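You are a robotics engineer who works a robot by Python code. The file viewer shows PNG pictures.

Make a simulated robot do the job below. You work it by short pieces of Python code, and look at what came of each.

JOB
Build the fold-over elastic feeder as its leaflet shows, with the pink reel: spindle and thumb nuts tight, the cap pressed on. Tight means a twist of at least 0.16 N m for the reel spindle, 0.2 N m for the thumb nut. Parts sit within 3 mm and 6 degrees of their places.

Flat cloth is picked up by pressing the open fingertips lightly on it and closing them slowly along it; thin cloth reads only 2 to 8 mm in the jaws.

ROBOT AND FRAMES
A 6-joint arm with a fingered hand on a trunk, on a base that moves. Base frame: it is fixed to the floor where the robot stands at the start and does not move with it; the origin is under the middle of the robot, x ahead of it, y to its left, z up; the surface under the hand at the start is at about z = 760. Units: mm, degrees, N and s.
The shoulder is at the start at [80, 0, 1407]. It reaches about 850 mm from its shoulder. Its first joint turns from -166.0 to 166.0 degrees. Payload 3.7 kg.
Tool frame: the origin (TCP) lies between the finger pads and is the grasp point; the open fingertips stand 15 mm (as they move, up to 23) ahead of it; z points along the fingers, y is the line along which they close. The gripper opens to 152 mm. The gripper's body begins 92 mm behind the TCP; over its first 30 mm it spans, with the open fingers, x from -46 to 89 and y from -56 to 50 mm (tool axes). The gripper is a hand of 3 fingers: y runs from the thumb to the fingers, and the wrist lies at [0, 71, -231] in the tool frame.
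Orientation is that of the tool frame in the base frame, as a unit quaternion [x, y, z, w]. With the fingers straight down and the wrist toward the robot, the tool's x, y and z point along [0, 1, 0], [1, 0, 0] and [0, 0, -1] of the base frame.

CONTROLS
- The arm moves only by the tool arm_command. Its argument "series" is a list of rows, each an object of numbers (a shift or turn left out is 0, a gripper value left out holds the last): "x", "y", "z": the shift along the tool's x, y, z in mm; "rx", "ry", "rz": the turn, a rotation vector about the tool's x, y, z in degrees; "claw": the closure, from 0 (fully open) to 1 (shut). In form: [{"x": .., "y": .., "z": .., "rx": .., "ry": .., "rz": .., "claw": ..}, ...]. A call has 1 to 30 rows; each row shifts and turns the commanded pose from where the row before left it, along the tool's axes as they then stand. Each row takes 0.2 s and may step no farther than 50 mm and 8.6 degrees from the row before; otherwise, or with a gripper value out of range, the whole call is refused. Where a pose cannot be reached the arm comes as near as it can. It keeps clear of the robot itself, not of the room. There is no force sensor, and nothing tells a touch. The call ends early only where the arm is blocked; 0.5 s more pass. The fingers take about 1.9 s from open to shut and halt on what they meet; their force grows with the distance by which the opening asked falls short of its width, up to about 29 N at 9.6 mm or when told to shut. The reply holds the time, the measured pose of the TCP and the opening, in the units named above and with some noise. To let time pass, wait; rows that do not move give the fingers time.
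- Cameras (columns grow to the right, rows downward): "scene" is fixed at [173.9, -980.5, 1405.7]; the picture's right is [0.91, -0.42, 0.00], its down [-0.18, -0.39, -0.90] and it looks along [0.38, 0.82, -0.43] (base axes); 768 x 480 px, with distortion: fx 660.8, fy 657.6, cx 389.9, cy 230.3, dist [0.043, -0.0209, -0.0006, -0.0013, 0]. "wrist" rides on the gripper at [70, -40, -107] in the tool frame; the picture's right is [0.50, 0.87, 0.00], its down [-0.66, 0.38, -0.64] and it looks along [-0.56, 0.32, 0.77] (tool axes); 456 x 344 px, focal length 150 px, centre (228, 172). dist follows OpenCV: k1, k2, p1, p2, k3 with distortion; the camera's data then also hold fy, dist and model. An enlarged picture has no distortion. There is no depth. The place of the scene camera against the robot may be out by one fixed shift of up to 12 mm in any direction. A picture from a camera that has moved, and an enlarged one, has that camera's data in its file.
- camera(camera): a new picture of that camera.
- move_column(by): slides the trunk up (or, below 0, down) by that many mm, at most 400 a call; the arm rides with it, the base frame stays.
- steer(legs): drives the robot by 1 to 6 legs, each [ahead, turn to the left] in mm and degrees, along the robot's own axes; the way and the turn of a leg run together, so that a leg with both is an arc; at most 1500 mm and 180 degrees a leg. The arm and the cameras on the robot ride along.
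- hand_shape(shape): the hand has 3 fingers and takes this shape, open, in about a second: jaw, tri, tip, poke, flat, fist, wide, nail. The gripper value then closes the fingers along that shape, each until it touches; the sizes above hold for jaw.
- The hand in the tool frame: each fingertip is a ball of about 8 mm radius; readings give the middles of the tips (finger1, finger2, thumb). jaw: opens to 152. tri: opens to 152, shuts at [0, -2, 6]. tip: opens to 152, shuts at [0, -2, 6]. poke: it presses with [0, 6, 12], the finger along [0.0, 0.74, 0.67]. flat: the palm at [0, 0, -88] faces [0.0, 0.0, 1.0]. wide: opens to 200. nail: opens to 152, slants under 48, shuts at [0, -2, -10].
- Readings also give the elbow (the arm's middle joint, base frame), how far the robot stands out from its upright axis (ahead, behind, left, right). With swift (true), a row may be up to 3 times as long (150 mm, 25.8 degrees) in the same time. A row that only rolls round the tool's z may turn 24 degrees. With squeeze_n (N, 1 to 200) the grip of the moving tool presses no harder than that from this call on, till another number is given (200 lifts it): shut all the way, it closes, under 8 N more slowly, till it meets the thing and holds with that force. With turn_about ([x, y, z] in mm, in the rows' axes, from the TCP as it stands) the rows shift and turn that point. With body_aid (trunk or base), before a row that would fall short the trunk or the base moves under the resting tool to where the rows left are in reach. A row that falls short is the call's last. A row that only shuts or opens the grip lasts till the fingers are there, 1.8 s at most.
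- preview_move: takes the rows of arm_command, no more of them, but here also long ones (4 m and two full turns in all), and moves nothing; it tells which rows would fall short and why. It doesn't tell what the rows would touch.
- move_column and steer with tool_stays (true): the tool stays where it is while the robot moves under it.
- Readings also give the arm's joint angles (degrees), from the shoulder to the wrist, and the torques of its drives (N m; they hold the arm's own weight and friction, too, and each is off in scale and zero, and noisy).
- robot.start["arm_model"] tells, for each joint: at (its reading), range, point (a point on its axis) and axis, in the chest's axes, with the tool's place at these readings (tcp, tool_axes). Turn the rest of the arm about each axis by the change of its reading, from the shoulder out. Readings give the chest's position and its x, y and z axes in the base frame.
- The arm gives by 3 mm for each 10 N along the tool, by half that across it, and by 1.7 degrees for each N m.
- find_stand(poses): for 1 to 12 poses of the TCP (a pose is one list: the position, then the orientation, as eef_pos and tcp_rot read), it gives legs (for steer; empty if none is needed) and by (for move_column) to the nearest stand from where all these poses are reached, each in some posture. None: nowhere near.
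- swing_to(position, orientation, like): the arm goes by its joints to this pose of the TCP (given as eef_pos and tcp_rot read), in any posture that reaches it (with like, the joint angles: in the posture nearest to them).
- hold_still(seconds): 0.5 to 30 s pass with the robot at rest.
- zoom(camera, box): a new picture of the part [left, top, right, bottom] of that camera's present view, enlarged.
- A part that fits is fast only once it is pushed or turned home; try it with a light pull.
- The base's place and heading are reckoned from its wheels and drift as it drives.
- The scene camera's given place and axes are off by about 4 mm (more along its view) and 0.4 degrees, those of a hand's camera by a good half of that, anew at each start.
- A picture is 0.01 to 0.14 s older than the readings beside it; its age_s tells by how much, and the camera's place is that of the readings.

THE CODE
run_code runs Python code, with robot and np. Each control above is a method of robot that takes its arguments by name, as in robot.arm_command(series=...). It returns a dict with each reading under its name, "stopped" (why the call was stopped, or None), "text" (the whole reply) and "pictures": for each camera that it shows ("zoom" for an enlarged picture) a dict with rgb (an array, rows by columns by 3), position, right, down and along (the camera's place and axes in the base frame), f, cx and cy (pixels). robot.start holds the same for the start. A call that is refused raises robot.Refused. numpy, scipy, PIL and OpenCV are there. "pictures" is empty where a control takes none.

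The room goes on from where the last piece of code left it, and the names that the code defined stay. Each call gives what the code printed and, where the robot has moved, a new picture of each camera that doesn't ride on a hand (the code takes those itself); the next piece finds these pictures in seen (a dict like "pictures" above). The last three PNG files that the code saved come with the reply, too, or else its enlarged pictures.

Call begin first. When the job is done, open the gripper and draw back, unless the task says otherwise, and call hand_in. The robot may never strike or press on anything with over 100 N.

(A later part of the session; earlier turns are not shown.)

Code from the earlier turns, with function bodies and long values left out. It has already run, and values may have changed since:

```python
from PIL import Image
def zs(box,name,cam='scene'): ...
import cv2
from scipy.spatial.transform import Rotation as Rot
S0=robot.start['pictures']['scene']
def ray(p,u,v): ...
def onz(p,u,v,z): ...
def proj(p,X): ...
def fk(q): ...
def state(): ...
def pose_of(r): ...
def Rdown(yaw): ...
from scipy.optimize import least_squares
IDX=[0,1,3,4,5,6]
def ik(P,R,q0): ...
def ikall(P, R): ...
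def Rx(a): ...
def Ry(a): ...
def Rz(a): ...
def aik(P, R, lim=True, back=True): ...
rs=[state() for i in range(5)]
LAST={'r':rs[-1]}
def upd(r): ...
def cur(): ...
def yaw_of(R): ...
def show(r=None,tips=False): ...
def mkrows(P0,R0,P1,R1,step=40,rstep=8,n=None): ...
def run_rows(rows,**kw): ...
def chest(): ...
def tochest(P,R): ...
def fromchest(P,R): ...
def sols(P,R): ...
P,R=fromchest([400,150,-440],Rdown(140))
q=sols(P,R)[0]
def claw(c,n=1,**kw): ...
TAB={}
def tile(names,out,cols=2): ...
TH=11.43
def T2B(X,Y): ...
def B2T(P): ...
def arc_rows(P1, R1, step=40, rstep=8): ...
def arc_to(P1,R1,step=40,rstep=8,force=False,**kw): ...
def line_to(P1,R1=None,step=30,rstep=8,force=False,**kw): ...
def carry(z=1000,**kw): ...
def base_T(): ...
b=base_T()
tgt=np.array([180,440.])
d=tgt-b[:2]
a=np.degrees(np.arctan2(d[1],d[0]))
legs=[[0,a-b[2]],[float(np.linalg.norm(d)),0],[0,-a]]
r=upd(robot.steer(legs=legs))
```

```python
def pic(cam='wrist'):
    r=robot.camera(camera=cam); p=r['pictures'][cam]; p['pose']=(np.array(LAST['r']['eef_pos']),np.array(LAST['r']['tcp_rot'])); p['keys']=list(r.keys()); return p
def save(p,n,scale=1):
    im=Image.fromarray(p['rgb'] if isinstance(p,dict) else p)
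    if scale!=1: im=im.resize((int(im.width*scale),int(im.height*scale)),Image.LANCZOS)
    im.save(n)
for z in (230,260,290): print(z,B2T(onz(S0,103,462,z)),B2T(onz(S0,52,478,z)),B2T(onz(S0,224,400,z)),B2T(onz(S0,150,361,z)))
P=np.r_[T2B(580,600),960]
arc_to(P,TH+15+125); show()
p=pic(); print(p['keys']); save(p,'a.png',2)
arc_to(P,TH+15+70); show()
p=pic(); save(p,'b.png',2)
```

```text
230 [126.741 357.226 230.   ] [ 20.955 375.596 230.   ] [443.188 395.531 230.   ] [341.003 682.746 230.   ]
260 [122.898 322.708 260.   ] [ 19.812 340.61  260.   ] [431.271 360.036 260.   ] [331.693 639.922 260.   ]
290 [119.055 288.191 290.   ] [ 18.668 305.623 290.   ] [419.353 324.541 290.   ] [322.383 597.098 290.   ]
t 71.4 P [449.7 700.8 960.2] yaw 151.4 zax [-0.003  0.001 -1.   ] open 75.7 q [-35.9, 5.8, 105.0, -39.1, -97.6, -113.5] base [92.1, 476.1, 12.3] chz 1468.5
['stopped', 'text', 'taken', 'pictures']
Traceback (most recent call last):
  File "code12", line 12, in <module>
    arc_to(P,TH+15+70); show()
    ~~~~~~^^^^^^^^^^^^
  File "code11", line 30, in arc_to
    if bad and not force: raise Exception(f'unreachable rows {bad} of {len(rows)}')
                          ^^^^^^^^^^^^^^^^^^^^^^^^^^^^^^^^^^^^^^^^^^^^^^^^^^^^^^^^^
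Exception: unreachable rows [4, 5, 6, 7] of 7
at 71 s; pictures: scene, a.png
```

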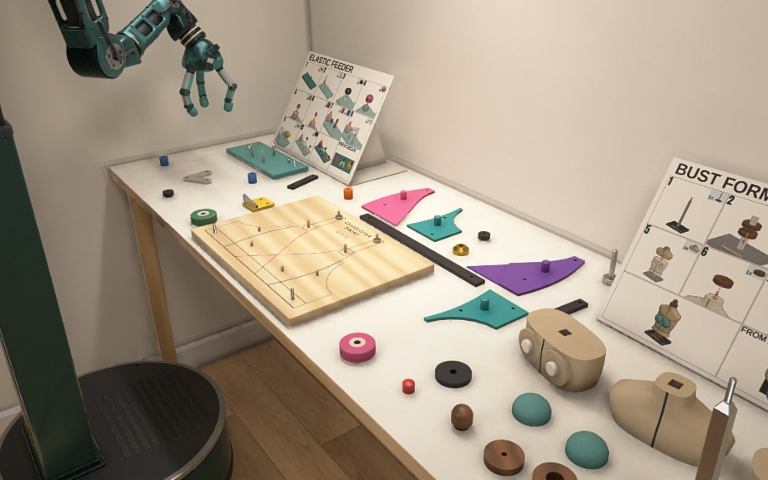

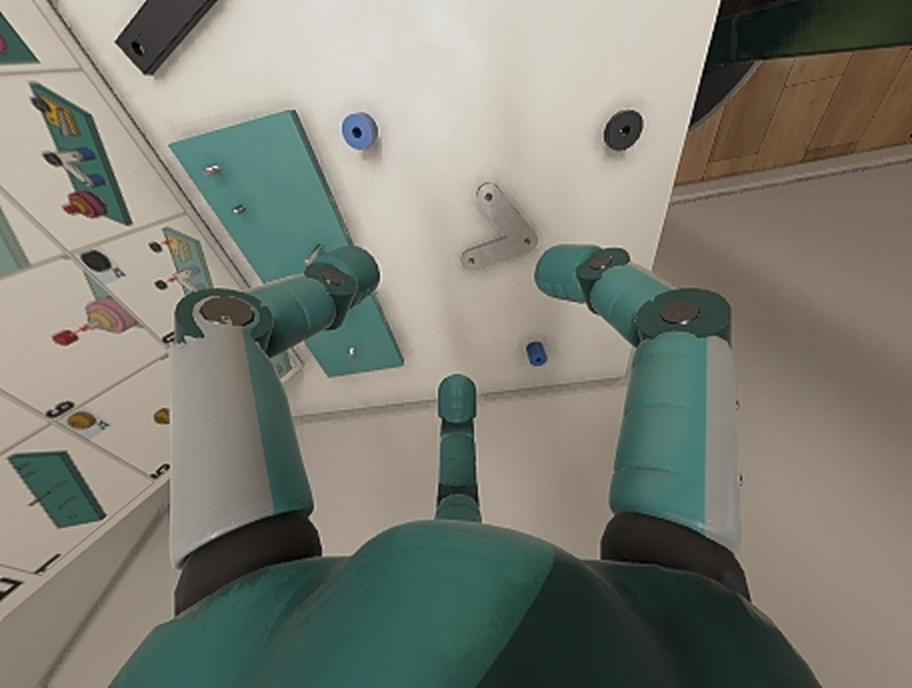

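```python
carry(z=980)
b=base_T(); tgt=np.array([362,497.]); d=tgt-b[:2]; a=np.degrees(np.arctan2(d[1],d[0]))
legs=[[0,a-b[2]],[float(np.linalg.norm(d)),0]]; print(legs)
r=upd(robot.steer(legs=legs)); show(); print(base_T(),r['stands out'])
P=np.r_[T2B(680,620),930]
arc_to(P,TH+20+130); claw(0); show()
p=pic(); save(p,'a.png',2); print({k:v for k,v in p.items() if k!='rgb'})
P,R=cur(); print(R.inv().apply(p['position']-P), R.inv().apply(p['right']),R.inv().apply(p['down']),R.inv().apply(p['along']))
```

```text
[[0, np.float64(14.450654073925067)], [183.91342705729167, 0]]
t 77.2 P [600.6 410.5 979.9] yaw 96.3 zax [ 0.006 -0.002 -1.   ] open 75.7 q [48.8, 0.5, 115.7, -34.3, -93.2, -128.1] base [256.0, 560.9, 26.4] chz 1466.1
[362.077 499.044  14.97 ] [323.0, 268.0, 304.0, 364.0]
t 81.2 P [543.7 743.4 928.4] yaw 161.4 zax [-0.006 -0.002 -1.   ] open 151.7 q [-22.9, -11.4, 116.5, -36.3, -88.1, -116.7] base [256.1, 560.9, 26.4] chz 1467.4
{'position': array([ 560.6,  664.5, 1034.5]), 'right': array([-0.98 , -0.198,  0.006]), 'down': array([-0.148,  0.751,  0.644]), 'along': array([-0.132,  0.63 , -0.765]), 'f': 150.4, 'cx': 228.0, 'cy': 172.0, 'age_s': 0.087, 'pose': (array([543.7, 743.4, 928.4]), array([-0.584,  0.812,  0.001, -0.003])), 'keys': ['stopped', 'text', 'taken', 'pictures']}
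[  69.816  -40.581 -106.052] [0.5   0.866 0.   ] [-0.663  0.382 -0.644] [-0.558  0.322  0.765]
at 81 s; pictures: scene, a.png
```

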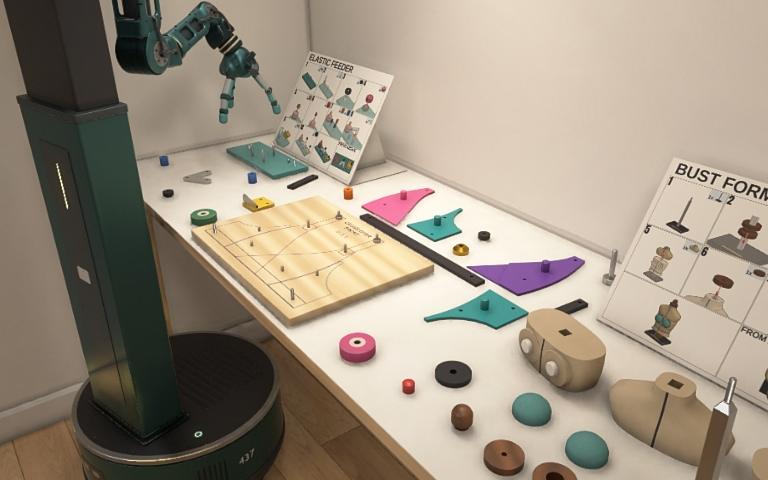

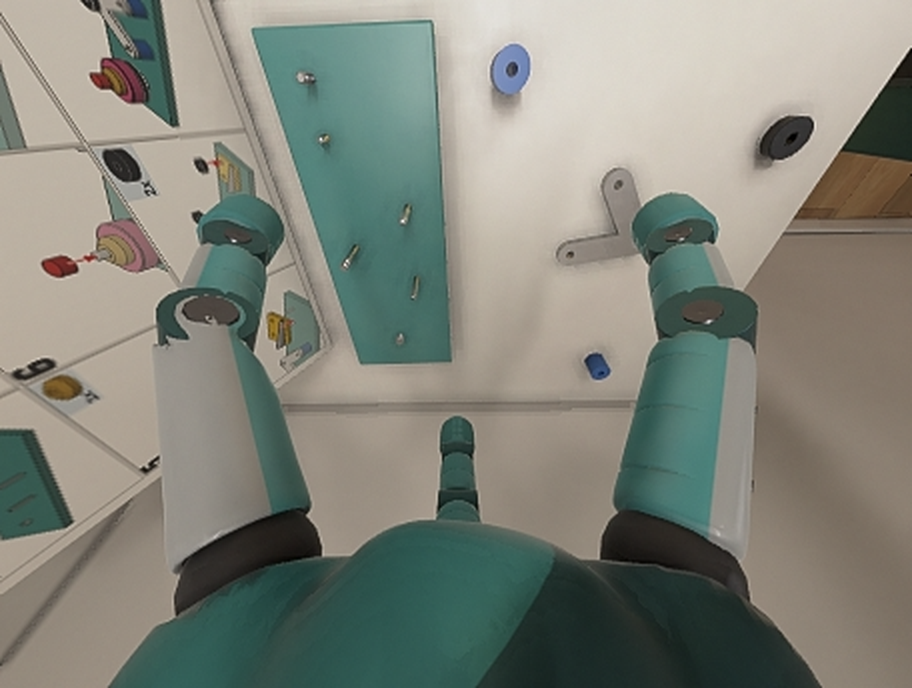

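```python
from scipy import ndimage as ndi
def settle(t=0.5):
    return upd(robot.hold_still(seconds=t))
def Rcam(p): 
    M=np.stack([p['right'],p['down'],p['along']],1); return Rot.from_matrix(M).as_matrix()
CAL={'d':np.zeros(6),'f':1.0}
def cal(p,c=None):
    # corrected camera data
    c=c or CAL; M=Rcam(p); q=dict(p)
    M2=M@Rot.from_rotvec(np.radians(c['d'][3:6])).as_matrix()
    q['position']=np.array(p['position'])+M@c['d'][:3]; q['right'],q['down'],q['along']=M2.T; q['f']=p['f']*c['f']; q['raw']=p
    return q
def wz(X,mag=6,p0=None):
    p0=p0 or pic()
    u,v=proj(cal(p0),X)[0]; w,h=456/mag,344/mag
    l=min(max(u-w/2,0),456-w); t=min(max(v-h/2,0),344-h)
    r=robot.zoom(camera='wrist',box=[int(round(l)),int(round(t)),int(round(l))+int(round(w)),int(round(t))+int(round(h))])
    p=r['pictures']['zoom']; p['pose']=p0['pose']; return p
def ortho(p,C,half=25,res=0.125,ang=None):
    # view from above; image up = table X', image left = table Y'
    ang=TH if ang is None else ang
    n=int(2*half/res); g=(np.arange(n)-(n-1)/2)*res
    U,V=np.meshgrid(g,g); ex=np.array([np.cos(np.radians(ang)),np.sin(np.radians(ang)),0]); ey=np.array([-ex[1],ex[0],0])
    X=np.array(C,float)+(-V)[...,None]*ex+(-U)[...,None]*ey
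    uv=proj(p,X.reshape(-1,3)).reshape(n,n,2).astype(np.float32)
    return cv2.remap(p['rgb'],uv[...,0]-PO,uv[...,1]-PO,cv2.INTER_CUBIC)
PO=0.5
settle(); p0=pic()
G={}
for n,(u,v,z) in dict(stud=(400,341,772),pinA=(417,281,772),pinB=(409,208,772),pinC=(357,246,772),pinD=(326,140,772),studE=(312,79,772),blue2=(512,69,785),nut1=(791,137,772),blue1=(600,372,785),V1=(619,184,766),V2=(570,254,766)).items():
    G[n]=onz(p0,u/2,v/2,z); print(n,G[n],B2T(G[n]))
ps=[wz(G[n],6,p0) for n in ('stud','pinA','pinB','pinC','pinD','studE','blue2','nut1','V1')]
print({k:v for k,v in ps[0].items() if k!='rgb'},ps[0]['rgb'].shape)
tile([p['rgb'] for p in ps],'a.png',3)
```

```text
stud [578.242 888.467 772.   ] [742.842 756.256 772.   ]
pinA [568.191 809.727 772.   ] [717.386 681.069 772.   ]
pinB [582.451 744.31  772.   ] [718.4   614.124 772.   ]
pinC [624.75  785.557 772.   ] [768.034 646.17  772.   ]
pinD [646.008 709.475 772.   ] [773.794 567.384 772.   ]
studE [652.505 676.945 772.   ] [773.715 534.212 772.   ]
blue2 [527.537 647.277 785.   ] [645.346 529.898 785.   ]
nut1 [315.541 641.045 772.   ] [436.319 565.8   772.   ]
blue1 [342.192 879.391 785.   ] [509.675 794.139 785.   ]
V1 [418.519 694.46  766.   ] [547.84  597.749 766.   ]
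V2 [431.58 757.29 766.  ] [573.094 656.745 766.   ]
{'position': array([ 560.6,  664.5, 1034.5]), 'right': array([-0.98 , -0.198,  0.006]), 'down': array([-0.148,  0.751,  0.644]), 'along': array([-0.132,  0.63 , -0.765]), 'f': 902.5, 'cx': 396.0, 'cy': 181.0, 'age_s': 0.098, 'pose': (array([543.7, 743.4, 928.4]), array([-0.584,  0.812,  0.001, -0.003]))} (344, 456, 3)
at 82 s; pictures: scene, a.png
```

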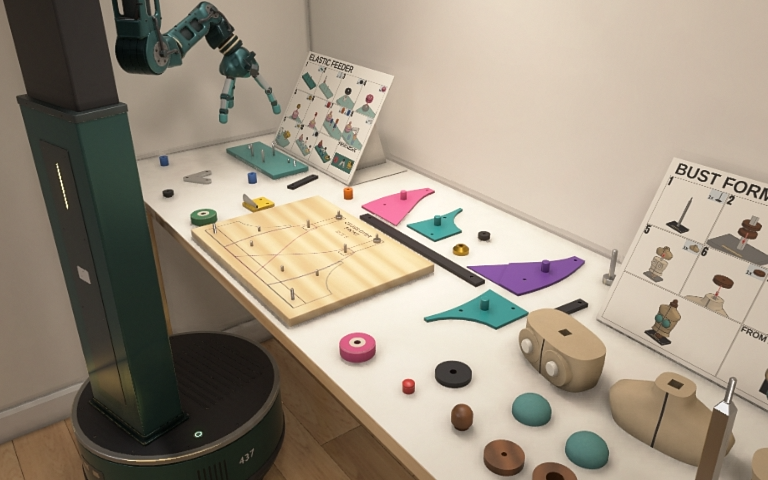

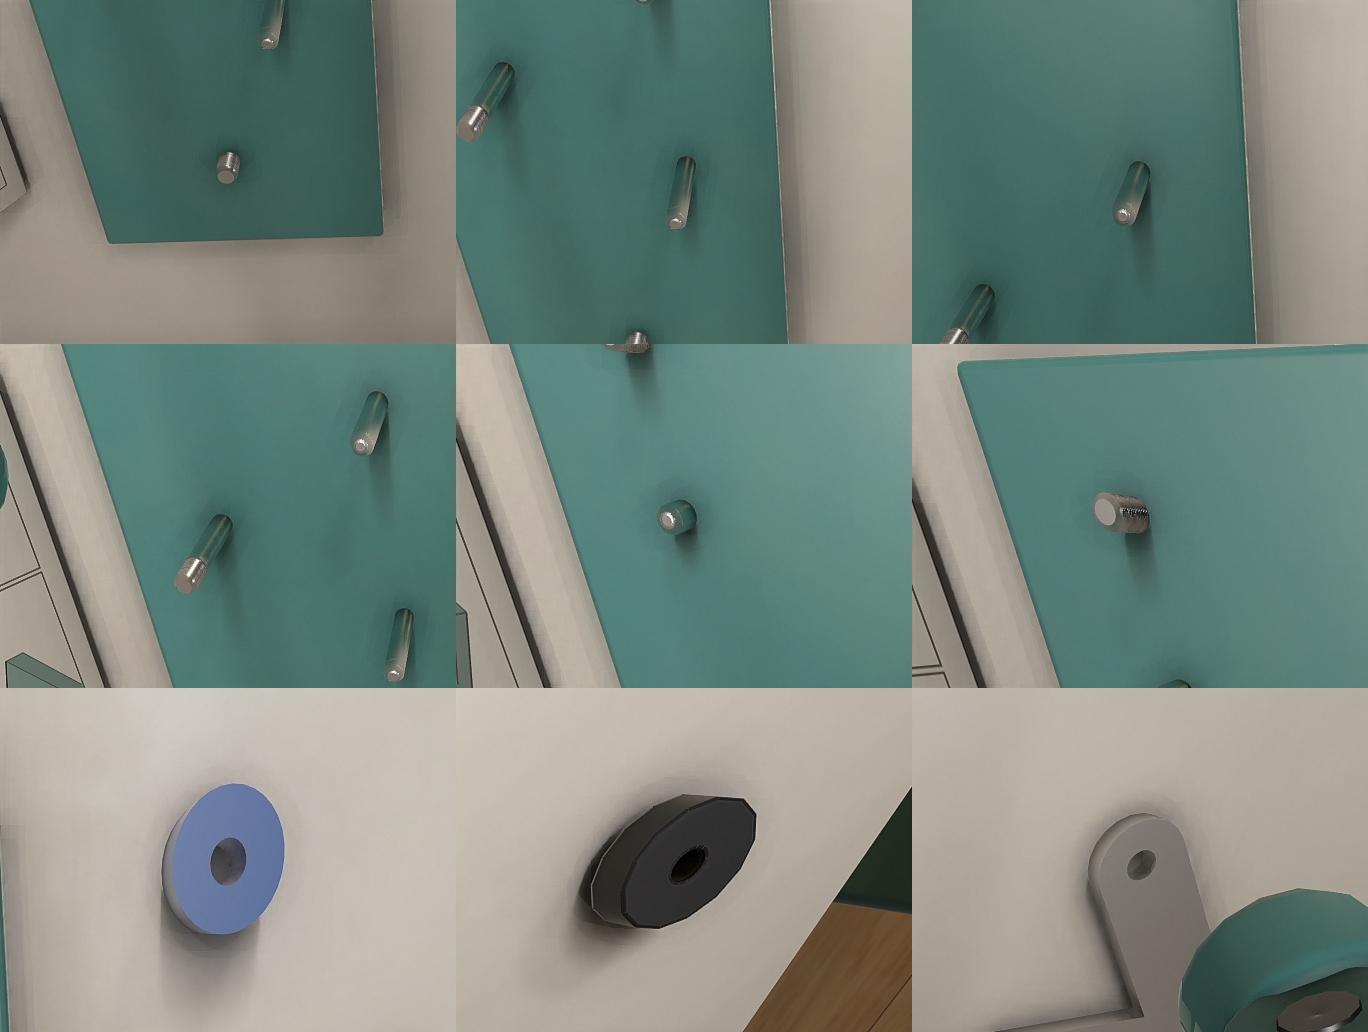

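```python
def edges(p,C,r0,w=1.5,pol=0,nang=72,chan=None,angs=None):
    # radial edge search on plane z=C[2]; pol=+1: brighter outside
    a=np.radians(np.arange(nang)*360/nang) if angs is None else np.radians(angs)
    rr=np.arange(r0-w-.5,r0+w+.5,0.05)
    X=np.array(C,float)+np.stack([np.outer(np.cos(a),rr),np.outer(np.sin(a),rr),np.zeros((len(a),len(rr)))],-1)
    uv=proj(p,X.reshape(-1,3)).reshape(len(a),len(rr),2).astype(np.float32)
    im=cv2.remap(p['rgb'].astype(np.float32),uv[...,0]-PO,uv[...,1]-PO,cv2.INTER_CUBIC)
    if chan is not None: im=(im@np.array(chan,np.float32))[...,None]
    g=ndi.gaussian_filter1d(im,3,axis=1,order=1)
    m=np.linalg.norm(g,axis=2) if pol==0 else g.mean(2)*pol
    m[:,:10]=0;m[:,-10:]=0
    k=m.argmax(1); i=np.arange(len(a)); H,W=p['rgb'].shape[:2]
    U=uv[i,k]; ok=(U[:,0]>2)&(U[:,0]<W-2)&(U[:,1]>2)&(U[:,1]<H-2)
    return X[i,k][ok],U[ok],m[i,k][ok]
def fitc(X,r=None,tol=0.15):
    # RANSAC circle
    P=X[:,:2]; rng=np.random.default_rng(0); best=None
    for _ in range(300):
        s=P[rng.choice(len(P),3,replace=False)]
        A=2*(s[1:]-s[0]); b=(s[1:]**2).sum(1)-(s[0]**2).sum()
        if abs(np.linalg.det(A))<1e-3: continue
        c=np.linalg.solve(A,b); rr=np.linalg.norm(s[0]-c)
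        if r is not None and abs(rr-r)>max(.6,.1*r): continue
        inl=np.abs(np.linalg.norm(P-c,axis=1)-rr)<tol
        if best is None or inl.sum()>best[0].sum(): best=(inl,c,rr)
    if best is None: return None
    inl,c,rr=best
    for _ in range(2):
        s=least_squares(lambda v:np.linalg.norm(P[inl]-v[:2],axis=1)-v[2],np.r_[c,rr]); c,rr=s.x[:2],s.x[2]
        i2=np.abs(np.linalg.norm(P-c,axis=1)-rr)<tol
        if i2.sum()>=4: inl=i2
    return c,rr,inl
def findc(p,C,r0,w=(2.5,1.0,0.6),fixr=False,**kw):
    C=np.array(C,float).copy(); r=r0
    for ww in w:
        X,U,m=edges(p,C,r,min(ww,r-.7),**kw)
        if len(X)<8: return None
        f=fitc(X,r0 if fixr else None)
        if f is None: return None
        C[:2],r,inl=f
    return dict(C=C,r=r,U=U[inl],n=inl.sum())
def drawc(p,circs,col=(255,0,0)):
    im=np.ascontiguousarray(p['rgb'].copy())
    for C,r in circs:
        a=np.linspace(0,2*np.pi,40,endpoint=False); uv=proj(p,np.array(C)+r*np.stack([np.cos(a),np.sin(a),0*a],1))
        for u,v in uv:
            if 0<=u<im.shape[1] and 0<=v<im.shape[0]: im[int(v),int(u)]=col
    return im
f=findc(ps[6],G['blue2'],11,w=(4,1,.6)); print(f['C'],f['r'],f['n'])
f2=findc(ps[6],f['C'],3.3,w=(1.5,.6),pol=1); print(f2['C'],f2['r'],f2['n'])
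G['blue2']=f2['C']
views=[]
b=B2T(G['blue2'])
plan=[(0,0,900,160),(0,0,840,160),(0,0,840,125),(0,0,840,90),(40,20,880,95),(60,-30,860,75),(90,-20,850,40),(40,40,830,100),(-20,-30,870,140),(20,-60,850,150),(-30,30,860,170)]
for dx,dy,z,yaw in plan:
    P=np.r_[T2B(b[0]+dx,b[1]+dy),z]; print(dx,dy,z,yaw,len(sols(P,Rdown(TH+yaw))),end=' | ')
```

```text
[527.367 647.574 785.   ] 11.38428320251553 71
[527.37  647.555 785.   ] 3.6298931181582024 72
0 0 900 160 1 | 0 0 840 160 2 | 0 0 840 125 1 | 0 0 840 90 1 | 40 20 880 95 1 | 60 -30 860 75 1 | 90 -20 850 40 0 | 40 40 830 100 1 | -20 -30 870 140 1 | 20 -60 850 150 2 | -30 30 860 170 2 |
at 82 s; pictures: none, as the robot has not moved
```

```python
plan=[(0,0,900,160),(0,0,850,160),(0,0,850,125),(0,0,850,90),(40,20,880,95),(60,-30,860,75),(90,-40,850,55),(40,40,850,100),(-20,-30,870,140),(20,-60,850,150),(-30,30,860,170)]
views=[]
for dx,dy,z,yaw in plan:
    P=np.r_[T2B(b[0]+dx,b[1]+dy),z]
    try: arc_to(P,TH+yaw)
    except Exception as e: print(dx,dy,z,yaw,e); continue
    settle(); p0=pic(); v={'full':p0,'r':LAST['r']}
    for n in ('blue2','V1','nut1'):
        u,w=proj(p0,G[n])[0]
        if 10<u<446 and 10<w<255: v[n]=wz(G[n],6,p0)
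    views.append(v); print(P-cur()[0],LAST['r']['chest position'],list(v))
tile([v['blue2']['rgb'] for v in views if 'blue2' in v],'a.png',4)
tile([v['V1']['rgb'] for v in views if 'V1' in v],'b.png',4)
```

```text
[-10.93  -25.645  -9.2  ] [256.4, 558.4, 1467.4] ['full', 'r', 'blue2', 'V1', 'nut1']
[-10.73  -25.345 -59.3  ] [256.0, 557.9, 1467.4] ['full', 'r', 'blue2', 'V1', 'nut1']
[-1.13  -0.945 -0.1  ] [256.1, 558.0, 1467.4] ['full', 'r', 'blue2', 'V1', 'nut1']
[ 0.87  -2.045 -1.3  ] [256.2, 558.1, 1467.4] ['full', 'r', 'blue2', 'V1']
[ 0.313  2.286 -1.3  ] [256.5, 558.3, 1467.4] ['full', 'r', 'blue2', 'V1']
[-0.475 -0.259  1.6  ] [256.2, 557.9, 1467.4] ['full', 'r', 'blue2']
[-0.989  0.684 -1.3  ] [256.3, 558.0, 1467.4] ['full', 'r', 'blue2']
[ 0.649 -0.711 -0.1  ] [256.9, 557.4, 1467.4] ['full', 'r', 'blue2', 'V1']
[-12.289 -16.013   7.   ] [256.7, 557.2, 1467.4] ['full', 'r', 'blue2', 'V1', 'nut1']
[ 24.363 -29.291  -8.4  ] [256.9, 557.3, 1467.4] ['full', 'r', 'blue2', 'V1', 'nut1']
[-42.481  49.015   1.6  ] [257.1, 557.4, 1467.4] ['full', 'r', 'blue2', 'V1', 'nut1']
at 98 s; pictures: scene, a.png, b.png
```

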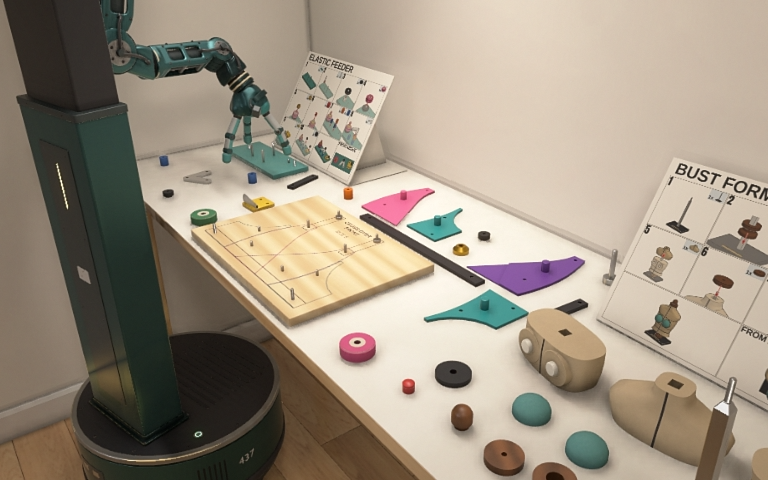

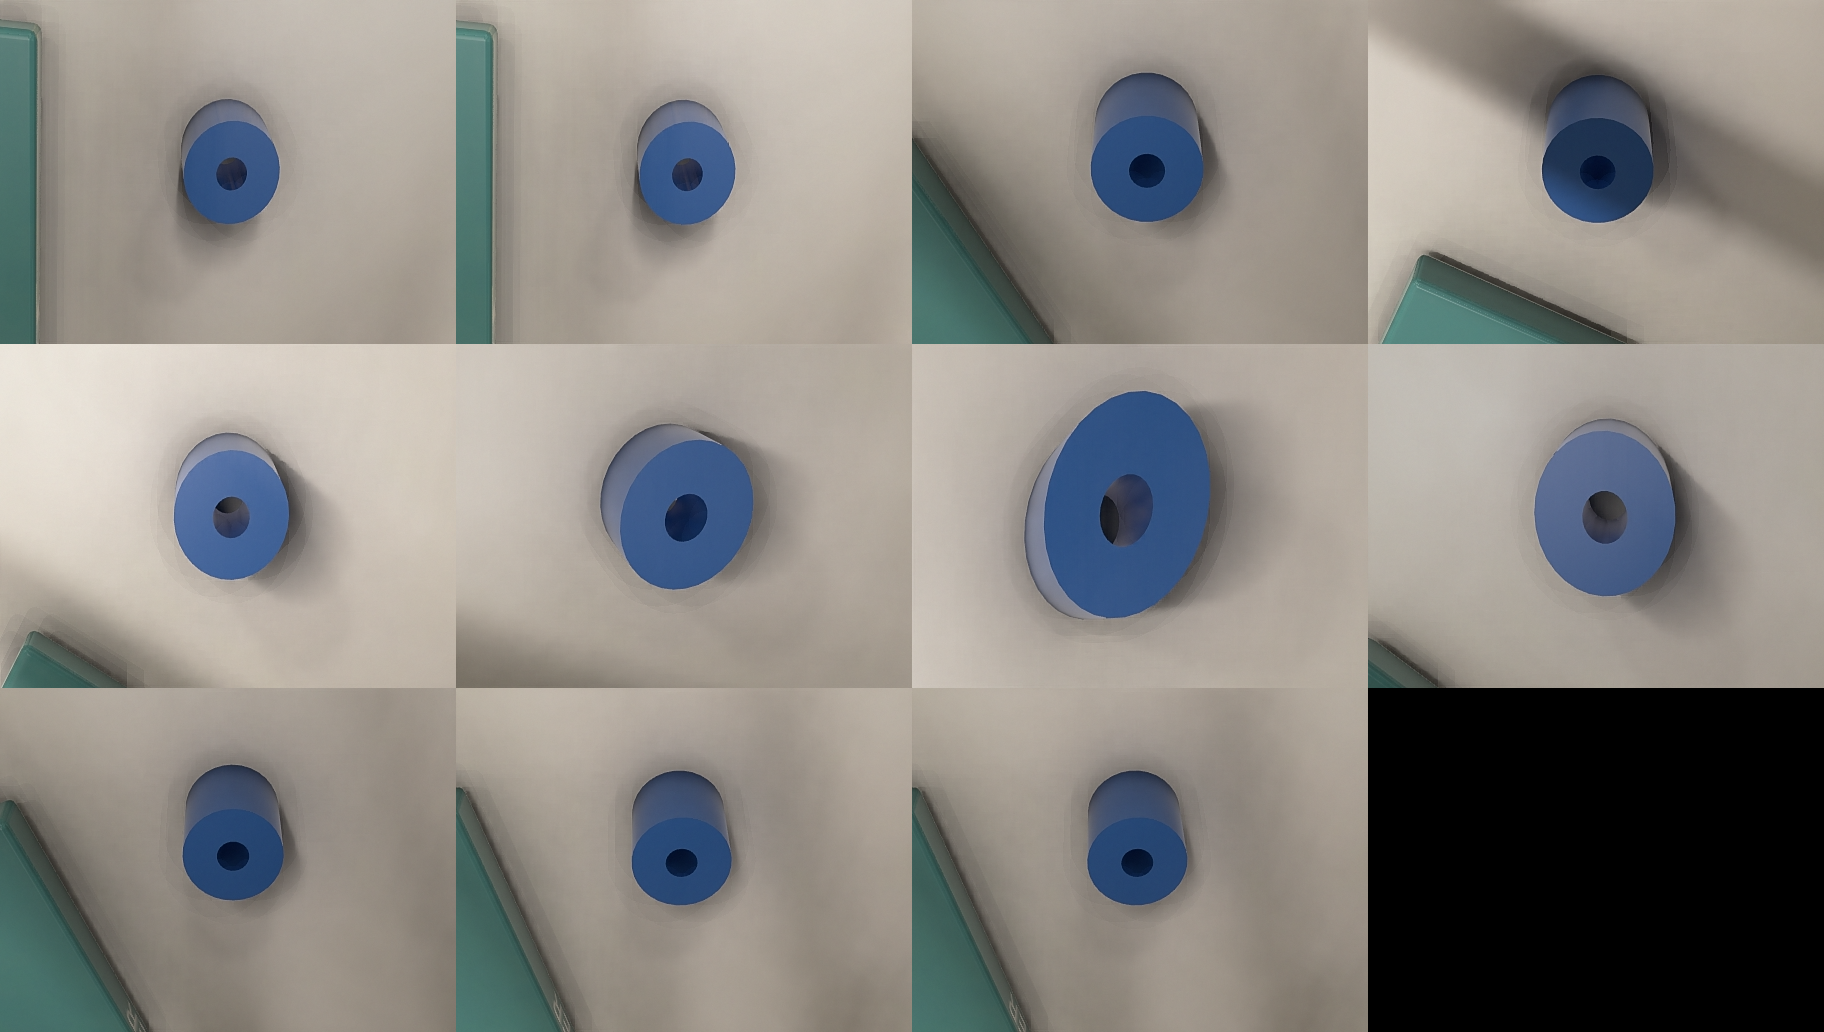

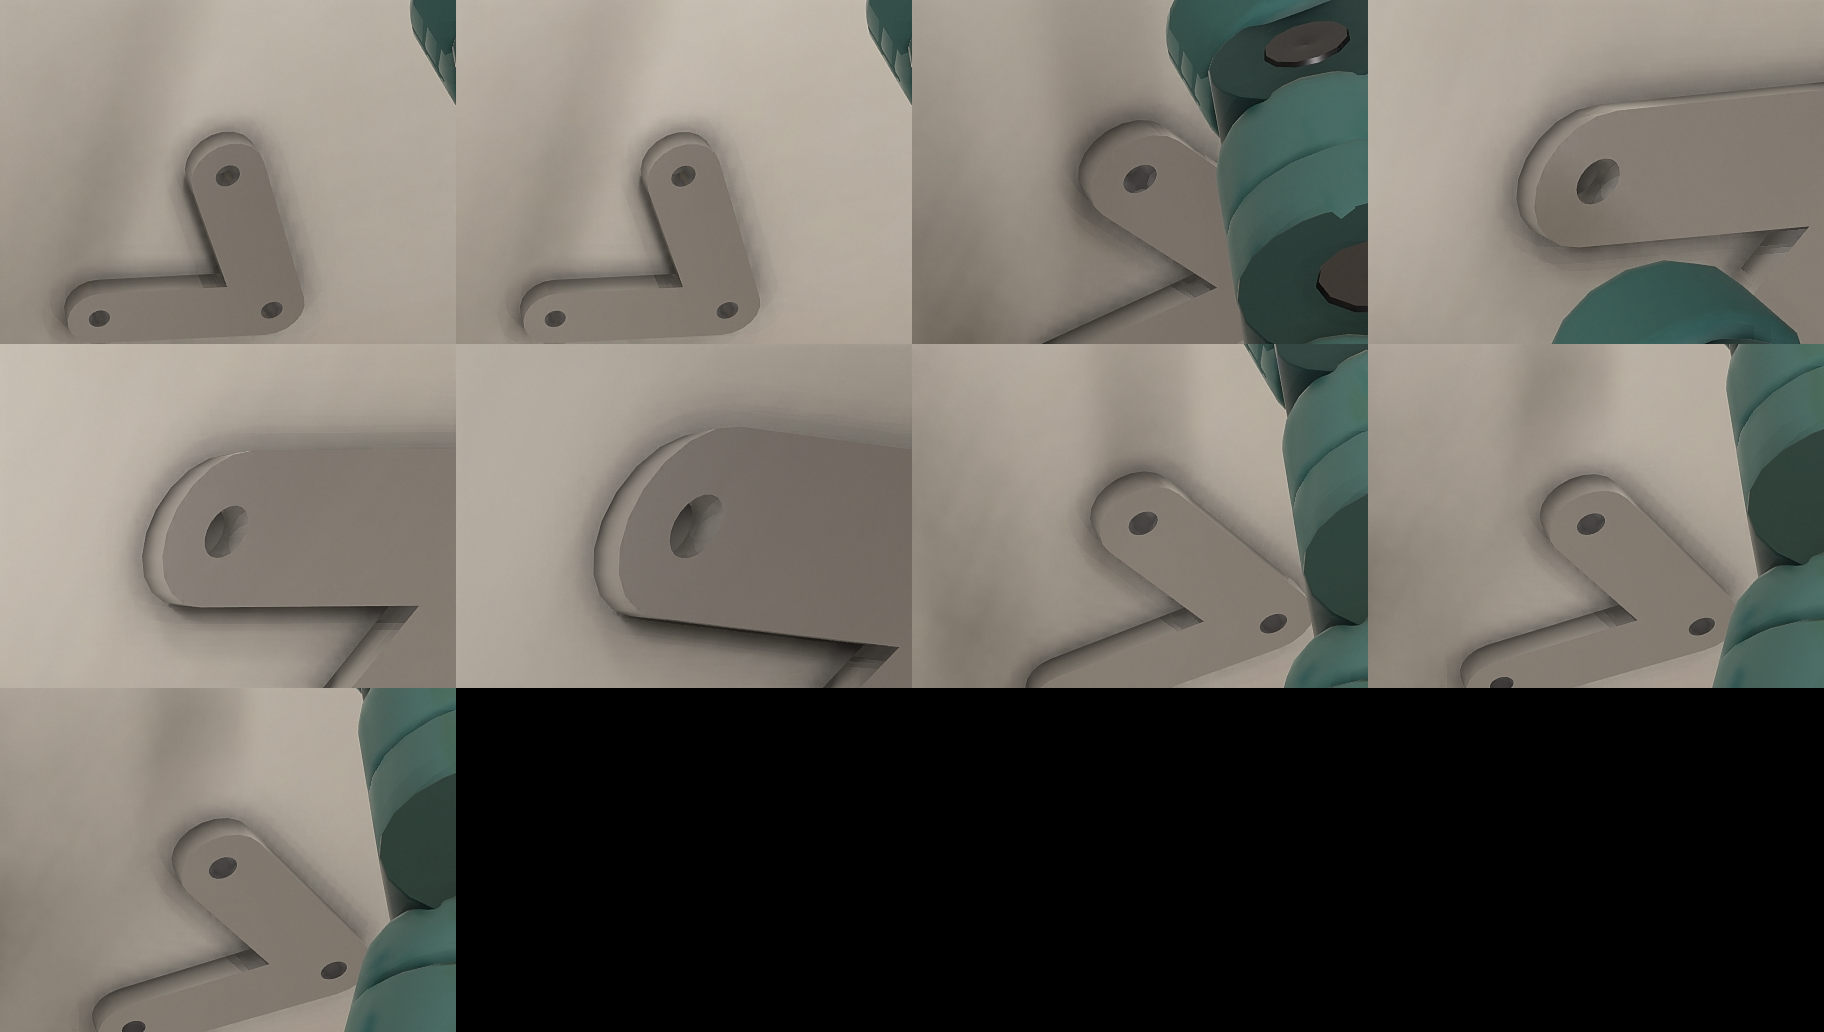

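```python
obs=[]
for i,v in enumerate(views):
    for n,r0,w in (('blue2',3.6,(2.5,1,.5)),('V1',3.3,(2.5,1,.5))):
        if n not in v: continue
        f=findc(v[n],G[n],r0,w=w,pol=1,fixr=True)
        if f is None: print(i,n,'none'); continue
        print(i,n,f['C'],round(f['r'],2),f['n'],[v['r']['joint angles'][k] for k in IDX])
        if f['n']>35: obs.append((i,n,v[n],f))
def calfit(obs,names,usef=True,prior=True):
    def res(x,det=False):
        c={'d':x[:6],'f':1+x[6]/100}; out=[]
        for i,n,p,f in obs:
            k=names.index(n); C=x[7+4*k:10+4*k]; r=x[10+4*k]
            u,v=proj(p,f['C'])[0]; q=cal(p,c); X=onz(q,u,v,C[2])
            rr=f['r']*(q['position'][2]-C[2])/(p['position'][2]-f['C'][2])/c['f']
            out.append(np.r_[X[:2]-C[:2],(rr-r)])
        if det: return np.array(out)
        return np.r_[np.concatenate(out),x[:3]/2.5*.2,x[3:6]/.3*.2,x[6]/.4*.2]
    x0=np.r_[np.zeros(7),np.concatenate([np.r_[G[n],3.5] for n in names])]
    s=least_squares(res,x0); return s.x,res(s.x,True)
x,rs_=calfit(obs,['blue2','V1']); print(x); print(np.c_[[o[0] for o in obs],rs_])
```

```text
0 blue2 [526.983 647.575 785.   ] 3.64 72 [-7.8, -21.9, 120.2, -29.3, -70.6, -131.3]
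0 V1 [417.983 695.924 766.   ] 3.66 72 [-7.8, -21.9, 120.2, -29.3, -70.6, -131.3]
1 blue2 [526.818 647.476 785.   ] 3.64 72 [-7.8, -21.9, 120.2, -29.3, -70.6, -131.3]
1 V1 [417.776 695.863 766.   ] 3.67 72 [-7.8, -21.9, 120.2, -29.3, -70.6, -131.3]
2 blue2 [526.336 647.423 785.   ] 3.63 72 [-8.5, -19.2, 105.7, -39.5, -79.4, -97.0]
2 V1 [417.878 696.038 766.   ] 3.67 72 [-8.5, -19.2, 105.7, -39.5, -79.4, -97.0]
3 blue2 [526.729 647.642 785.   ] 3.63 72 [-8.1, -12.3, 100.4, -37.7, -102.9, -70.9]
3 V1 [418.987 696.163 766.   ] 3.68 68 [-8.1, -12.3, 100.4, -37.7, -102.9, -70.9]
4 blue2 [527.546 647.888 785.   ] 3.62 71 [-8.2, -6.5, 101.3, -39.1, -105.6, -78.9]
4 V1 [419.395 696.18  766.   ] 3.68 67 [-8.2, -6.5, 101.3, -39.1, -105.6, -78.9]
5 blue2 [527.858 647.762 785.   ] 3.63 71 [4.2, -1.3, 91.1, -37.5, -105.9, -69.9]
6 blue2 [527.715 645.839 785.   ] 3.61 66 [9.6, 7.6, 78.9, -31.8, -111.8, -55.2]
7 blue2 [525.809 648.68  785.   ] 3.64 72 [-13.6, -5.4, 93.7, -38.6, -100.0, -74.5]
7 V1 [417.297 696.814 766.   ] 3.69 59 [-13.6, -5.4, 93.7, -38.6, -100.0, -74.5]
8 blue2 [526.481 647.177 785.   ] 3.63 72 [-2.8, -22.3, 110.5, -37.6, -74.1, -106.5]
8 V1 [417.946 696.422 766.   ] 3.67 72 [-2.8, -22.3, 110.5, -37.6, -74.1, -106.5]
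9 blue2 [527.291 648.392 785.   ] 3.63 72 [1.8, -22.6, 109.8, -35.8, -67.6, -113.9]
9 V1 [418.515 697.666 766.   ] 3.68 72 [1.8, -22.6, 109.8, -35.8, -67.6, -113.9]
10 blue2 [527.363 648.384 785.   ] 3.63 72 [1.8, -22.6, 109.8, -35.8, -67.6, -113.9]
10 V1 [418.536 697.667 766.   ] 3.67 72 [1.8, -22.6, 109.8, -35.8, -67.6, -113.9]
[ -2.172  -2.482  -1.324  -0.351   0.726   0.056   0.395 526.234 646.888 783.847   3.625 418.387 693.494 769.094   3.594]
[[ 0.     0.318 -0.315  0.006]
 [ 0.     0.134 -0.284 -0.004]
 [ 1.     0.15  -0.411  0.013]
 [ 1.    -0.066 -0.349  0.004]
 [ 2.    -0.325 -0.387 -0.   ]
 [ 2.    -0.263 -0.883 -0.013]
 [ 3.    -0.375  0.26   0.   ]
 [ 3.    -0.18  -0.136  0.002]
 [ 4.     0.423  0.396 -0.009]
 [ 4.     0.835  0.3    0.006]
 [ 5.     0.266  0.33   0.007]
 [ 6.    -0.12  -1.6   -0.021]
 [ 7.    -1.039  0.661  0.01 ]
 [ 7.    -0.754  0.523  0.015]
 [ 8.    -0.339 -0.425 -0.004]
 [ 8.    -0.407 -0.435 -0.008]
 [ 9.     0.487  0.749 -0.001]
 [ 9.     0.343  0.632  0.001]
 [10.     0.554  0.742 -0.001]
 [10.     0.358  0.634 -0.002]]
at 98 s; pictures: none, as the robot has not moved
```

```python
def fkb(r,q=None):
    q=np.array(r['joint angles']) if q is None else q
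    P,R,pts=fk(q); c=np.array(r['chest position']);A=np.array(r['chest axes']).T
    return A@P+c,A@R
for v in views:
    r=v['r'];P,R=fkb(r); Rm=Rot.from_quat(r['tcp_rot'])
    print(np.array(r['eef_pos'])-P,np.degrees((Rm*Rot.from_matrix(R).inv()).as_rotvec()),r['robot x, y, heading'],r['chest position'],np.array(r['chest axes'])[2], Rm.inv().apply(v['full']['position']-np.array(r['eef_pos'])))
def jcorr(p,r,dq):
    q=np.array(r['joint angles']); d=np.zeros(7); d[IDX]=dq
    P0,R0=fkb(r,q);P1,R1=fkb(r,q+d); dR=R1@R0.T
    o=dict(p); o['position']=P1+dR@(p['position']-P0)
    for k in('right','down','along'): o[k]=dR@p[k]
    return o
def calfit2(obs,names,sj=.2):
    def res(x,det=False):
        c={'d':x[:6],'f':1+x[6]/100}; out=[]
        for i,n,p,f in obs:
            k=names.index(n); C=x[13+4*k:16+4*k]; r=x[16+4*k]
            u,v=proj(p,f['C'])[0]; q=cal(jcorr(p,views[i]['r'],x[7:13]),c); X=onz(q,u,v,C[2])
            rr=f['r']*(q['position'][2]-C[2])/(p['position'][2]-f['C'][2])/c['f']
            out.append(np.r_[X[:2]-C[:2],(rr-r)*10])
        if det: return np.array(out)
        return np.r_[np.concatenate(out),x[:3]/2.5*.3,x[3:6]/.3*.3,x[6]/.4*.3,x[7:13]/sj*.3]
    x0=np.r_[np.zeros(13),np.concatenate([np.r_[G[n],3.5] for n in names])]
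    s=least_squares(res,x0); return s.x,res(s.x,True)
x,rs_=calfit2(obs,['blue2','V1']); print(x); print(np.c_[[o[0] for o in obs],rs_])
```

```text
[ 0.925  0.053 -0.912] [-0.114  0.075 -0.033] [256.1, 560.9, 26.4] [256.4, 558.4, 1467.4] [0. 0. 1.] [  69.598  -39.222 -106.435]
[ 0.983  0.032 -0.929] [ 0.009 -0.089 -0.031] [256.1, 560.9, 26.4] [256.0, 557.9, 1467.4] [ 0. -0.  1.] [  69.365  -39.512 -106.651]
[ 1.273  0.13  -1.682] [ 0.004 -0.124  0.025] [256.1, 560.9, 26.4] [256.1, 558.0, 1467.4] [0. 0. 1.] [  70.484  -39.048 -107.153]
[ 0.606  1.409 -1.151] [ 0.093  0.058 -0.019] [256.1, 560.9, 26.4] [256.2, 558.1, 1467.4] [0. 0. 1.] [  70.413  -40.896 -106.437]
[1.465 0.382 0.847] [ 0.04  -0.031 -0.024] [256.1, 560.9, 26.4] [256.5, 558.3, 1467.4] [0. 0. 1.] [  69.739  -39.576 -104.745]
[ 0.876  0.936 -0.875] [ 0.117 -0.027 -0.035] [256.1, 560.9, 26.4] [256.2, 557.9, 1467.4] [ 0. -0.  1.] [  69.405  -40.366 -106.589]
[ 1.437  0.062 -0.953] [-0.169  0.178  0.062] [256.1, 560.9, 26.4] [256.3, 558.0, 1467.4] [0. 0. 1.] [  71.008  -42.108 -105.572]
[-0.712  0.007 -1.084] [-0.178  0.095  0.109] [256.1, 560.9, 26.4] [256.9, 557.4, 1467.4] [-0.  0.  1.] [  70.622  -38.538 -106.371]
[-0.542  0.387 -1.134] [ 0.002 -0.078  0.011] [256.1, 560.9, 26.4] [256.7, 557.2, 1467.4] [-0. -0.  1.] [  69.899  -39.681 -106.816]
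[ 0.332  0.856 -1.937] [ 0.021 -0.071 -0.129] [256.1, 560.9, 26.4] [256.9, 557.3, 1467.4] [-0. -0.  1.] [  68.389  -39.663 -107.837]
[ 0.165  0.823 -1.909] [ 0.025 -0.076 -0.127] [256.1, 560.9, 26.4] [257.1, 557.4, 1467.4] [0. 0. 1.] [  68.389  -39.663 -107.837]
[ -1.303  -0.441   0.048  -0.083   0.275  -0.173   0.181  -0.016  -0.232  -0.015  -0.184  -0.334  -0.112 523.822 643.988 784.796   3.619 416.66  690.684
 768.837   3.61 ]
[[ 0.     0.318 -0.194  0.008]
 [ 0.     0.069 -0.214 -0.128]
 [ 1.     0.164 -0.312  0.071]
 [ 1.    -0.118 -0.299 -0.048]
 [ 2.    -0.208 -0.506  0.023]
 [ 2.    -0.018 -0.987 -0.087]
 [ 3.    -0.29  -0.131  0.07 ]
 [ 3.    -0.117 -0.311  0.101]
 [ 4.     0.635  0.15  -0.052]
 [ 4.     0.65   0.259  0.082]
 [ 5.     0.199  0.548  0.088]
 [ 6.    -0.32  -1.083 -0.217]
 [ 7.    -0.476  0.71   0.123]
 [ 7.    -0.636  0.67   0.195]
 [ 8.    -0.481 -0.622 -0.027]
 [ 8.    -0.37  -0.553 -0.067]
 [ 9.     0.196  0.728 -0.044]
 [ 9.     0.262  0.721 -0.005]
 [10.     0.263  0.711 -0.043]
 [10.     0.278  0.713 -0.042]]
at 98 s; pictures: none, as the robot has not moved
```

```python
CT=np.array([70,-40,-106.7]); s40,c40=np.sin(np.radians(40)),np.cos(np.radians(40))
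MC=np.stack([[.5,.8660254,0],[-c40*.8660254,c40*.5,-s40],[-s40*.8660254,s40*.5,c40]],1)
def withpose(p,P,R):
    o=dict(p); o['position']=P+R@CT; M=R@MC; o['right'],o['down'],o['along']=M.T; return o
def src(kind,p,r):
    Rc=Rcam(p)@MC.T; Pc=p['position']-Rc@CT
    Pt=np.array(r['eef_pos']); Rt=Rot.from_quat(r['tcp_rot']).as_matrix()
    Pq,Rq,_=fk(np.array(r['joint angles'])); A=Rz(r['robot x, y, heading'][2])
    Pq=A@Pq+np.r_[r['robot x, y, heading'][:2],r['chest position'][2]]; Rq=A@Rq
    if kind=='cam': return Pc,Rc
    if kind=='tcp': return Pt,Rt
    if kind=='tcpRc': return Pt,Rc
    if kind=='fk': return Pq,Rq
    if kind=='fkch': return fkb(r)
    if kind=='fkRc': return Pq,Rc
    if kind=='avg2': return (Pc+Pt)/2,Rc
    if kind=='avg3': return (Pc+Pt+Pq)/3,Rot.from_matrix([Rc,Rt,Rq]).mean().as_matrix()
def calfit3(obs,names,kind):
    pp=[withpose(p,*src(kind,p,views[i]['r'])) for i,n,p,f in obs]
    def res(x,det=False):
        c={'d':x[:6],'f':1+x[6]/100}; out=[]
        for (i,n,p,f),p2 in zip(obs,pp):
            k=names.index(n); C=x[7+4*k:10+4*k]; r=x[10+4*k]
            u,v=proj(p,f['C'])[0]; q=cal(p2,c); X=onz(q,u,v,C[2])
            rr=f['r']*(q['position'][2]-C[2])/(p['position'][2]-f['C'][2])/c['f']
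            out.append(np.r_[X[:2]-C[:2],(rr-r)*10])
        if det: return np.array(out)
        return np.r_[np.concatenate(out),x[:3]/2.5*.3,x[3:6]/.3*.3,x[6]/.4*.3]
    x0=np.r_[np.zeros(7),np.concatenate([np.r_[G[n],3.5] for n in names])]
    s=least_squares(res,x0); return s.x,res(s.x,True)
for kind in ('cam','tcp','tcpRc','fk','fkch','fkRc','avg2','avg3'):
    x,rs_=calfit3(obs,['blue2','V1'],kind); print(kind,rs_.std(0),x)
```

```text
cam [0.475 0.607 0.084] [ -1.494  -1.852  -1.153  -0.282   0.509   0.015   0.155 526.39  647.019 784.175   3.633 418.552 693.819 769.048   3.608]
tcp [0.4   0.621 0.172] [ -1.004   0.251   1.63    0.005  -0.251   0.138  -1.056 528.744 647.222 783.375   3.68  420.194 695.683 766.052   3.692]
tcpRc [0.382 0.52  0.175] [ -1.087  -0.801   1.923  -0.024  -0.196   0.138  -0.754 528.602 647.264 781.879   3.678 419.874 695.834 764.527   3.69 ]
fk [0.381 0.42  0.082] [ -1.537  -0.387  -0.924  -0.114   0.085   0.311   0.108 526.574 650.65  785.058   3.655 418.378 698.177 769.13    3.641]
fkch [0.461 0.491 0.096] [  0.151   0.281  -0.447   0.     -0.264  -0.038  -0.144 527.268 647.125 784.365   3.679 418.629 695.269 767.014   3.689]
fkRc [0.336 0.343 0.091] [ -1.288  -0.903  -0.494  -0.158   0.121   0.073   0.135 526.53  650.755 784.521   3.651 418.437 698.292 768.364   3.641]
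avg2 [0.322 0.345 0.111] [ -1.283  -1.339   0.376  -0.156   0.155   0.076  -0.301 527.495 647.144 783.019   3.656 419.207 694.83  766.785   3.649]
avg3 [0.187 0.255 0.096] [ -1.31   -1.052   0.272  -0.132   0.108   0.152  -0.247 527.231 648.307 783.595   3.656 419.029 695.916 767.45    3.647]
at 98 s; pictures: none, as the robot has not moved
```

```python
x,_=calfit3(obs,['blue2','V1'],'avg3'); CAL={'d':x[:6].copy(),'f':1+x[6]/100}
EST={}
def snap(wait=0.5):
    if wait: settle(wait)
    r=LAST['r']; p=robot.camera(camera='wrist')['pictures']['wrist']
    P,R=src('avg3',p,r); EST.update(r=r,P=P,R=R)
    q=cal(withpose(p,P,R)); q['raw']=p; q['P'],q['R'],q['r']=P,R,r; EST['p']=q
    return q
def cur():
    if EST.get('r') is not LAST['r']: snap(0)
    return EST['P'].copy(),Rot.from_matrix(EST['R'])
def wz(X,mag=6,p0=None):
    cur(); p0=EST['p']
    u,v=proj(p0,X)[0]; w,h=int(round(456/mag)),int(round(344/mag))
    l=int(round(min(max(u-w/2,0),456-w))); t=int(round(min(max(v-h/2,0),344-h)))
    p=robot.zoom(camera='wrist',box=[l,t,l+w,t+h])['pictures']['zoom']
    q=cal(withpose(p,p0['P'],p0['R'])); q['raw']=p; q['P'],q['R'],q['r']=p0['P'],p0['R'],p0['r']; return q
P0,R0=cur()
rows,bad=arc_rows(np.r_[T2B(600,520),820],Rdown(TH+160))
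pv=robot.preview_move(series=rows); print(pv)
rows,bad=arc_rows(np.r_[T2B(700,620),880],Rdown(TH+130))
pv=robot.preview_move(series=rows); print(pv)
```

```text
{'stopped': None, 'text': "would fall short: row 1, 2, 3, 4 (row 1: the arm would meet the robot's body; short by 15.0 mm and 6.0 degrees; no clear posture reaches the last pose from here; it does with the base 100.0 mm ahead and 0.0 to the left; it does with the tool turned by [-2.0, -15.0, 0.0] degrees about the base axes; with body_aid the robot looks for a place from which the rows are in reach)\nfingertips at the last pose, as now bent (base frame): [[434.0, 560.0, 815.0], [456.0, 705.0, 813.0], [570.0, 614.0, 815.0]]", 'would fall short': "row 1, 2, 3, 4 (row 1: the arm would meet the robot's body; short by 15.0 mm and 6.0 degrees; no clear posture reaches the last pose from here; it does with the base 100.0 mm ahead and 0.0 to the left; it does with the tool turned by [-2.0, -15.0, 0.0] degrees about the base axes; with body_aid the robot looks for a place from which the rows are in reach)", 'fingertips at the last pose, as now bent (base frame)': [[434.0, 560.0, 815.0], [456.0, 705.0, 813.0], [570.0, 614.0, 815.0]], 'pictures': {}}
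{'stopped': None, 'text': 'every row is in reach\nfingertips at the last pose, as now bent (base frame): [[486.0, 713.0, 875.0], [577.0, 828.0, 873.0], [630.0, 692.0, 875.0]]', 'every row is in reach': '', 'fingertips at the last pose, as now bent (base frame)': [[486.0, 713.0, 875.0], [577.0, 828.0, 873.0], [630.0, 692.0, 875.0]], 'pictures': {}}
at 98 s; pictures: scene
```

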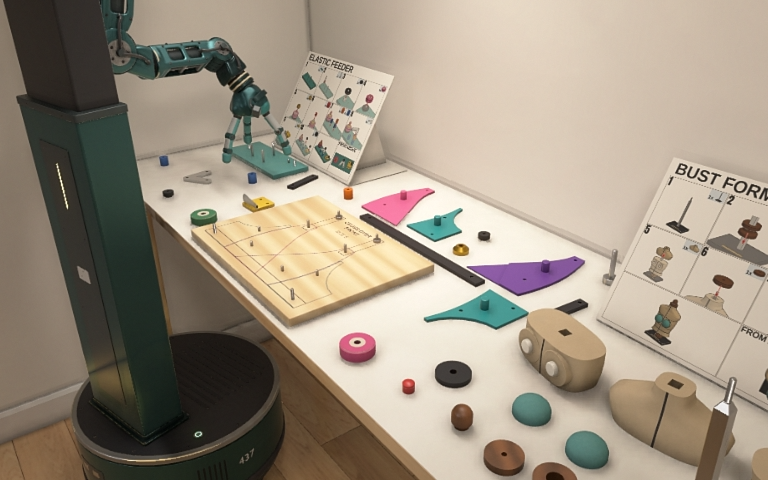

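```python
def run_rows(rows,check=True,**kw):
    for i in range(0,len(rows),30):
        if check:
            pv=robot.preview_move(series=rows[i:i+30])
            if 'would fall short' in pv: raise Exception('PREVIEW: '+pv['would fall short'])
        r=upd(robot.arm_command(series=rows[i:i+30],**kw))
        if 'short' in r['text'] or 'blocked' in r['text']: print('!!',[l for l in r['text'].split('\n') if 'short' in l or 'blocked' in l])
        if r.get('stopped'): break
    return r
def TP(X,Y,z): return np.r_[T2B(X,Y),z]
PV=[]
claw(0.3)
for X,Y,z,yaw in [(700,620,880,130),(700,690,870,150),(700,640,860,100),(705,560,860,80)]:
    arc_to(TP(X,Y,z),TH+yaw); p0=snap(); show()
    v={'full':p0}
    for n,zz in dict(stud=778,pinA=790,pinB=790,pinC=795,pinD=778,studE=780).items():
        v[n]=wz(np.r_[G[n][:2],zz],6)
    PV.append(v)
tile([v['full']['rgb'] for v in PV],'a.png',2)
tile([v[n]['rgb'] for n in('stud','pinA','pinB') for v in PV],'b.png',4)
tile([v[n]['rgb'] for n in('pinC','pinD','studE') for v in PV],'c.png',4)
```

```text
t 101.4 P [565.3 744.1 882.1] yaw 141.6 zax [-0.004 -0.002 -1.   ] open 107.1 q [-20.9, -5.5, 100.8, -39.9, -91.3, -97.0] base [256.1, 560.9, 26.4] chz 1467.7
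t 103.0 P [550.6 814.1 868.1] yaw 161.3 zax [ 0.003  0.002 -1.   ] open 107.1 q [-31.5, -1.8, 93.7, -39.2, -82.6, -101.5] base [256.1, 560.9, 26.4] chz 1467.7
t 105.2 P [559.2 765.3 859.5] yaw 111.2 zax [ 0.002 -0.002 -1.   ] open 107.1 q [-23.1, 3.0, 86.3, -36.6, -107.1, -67.4] base [256.1, 560.9, 26.4] chz 1467.7
t 106.8 P [579.  686.5 860.8] yaw 91.7 zax [-0.006  0.002 -1.   ] open 107.1 q [-7.1, 0.3, 89.6, -35.3, -109.8, -64.8] base [256.1, 560.9, 26.4] chz 1467.7
at 107 s; pictures: scene, a.png, b.png, c.png
```

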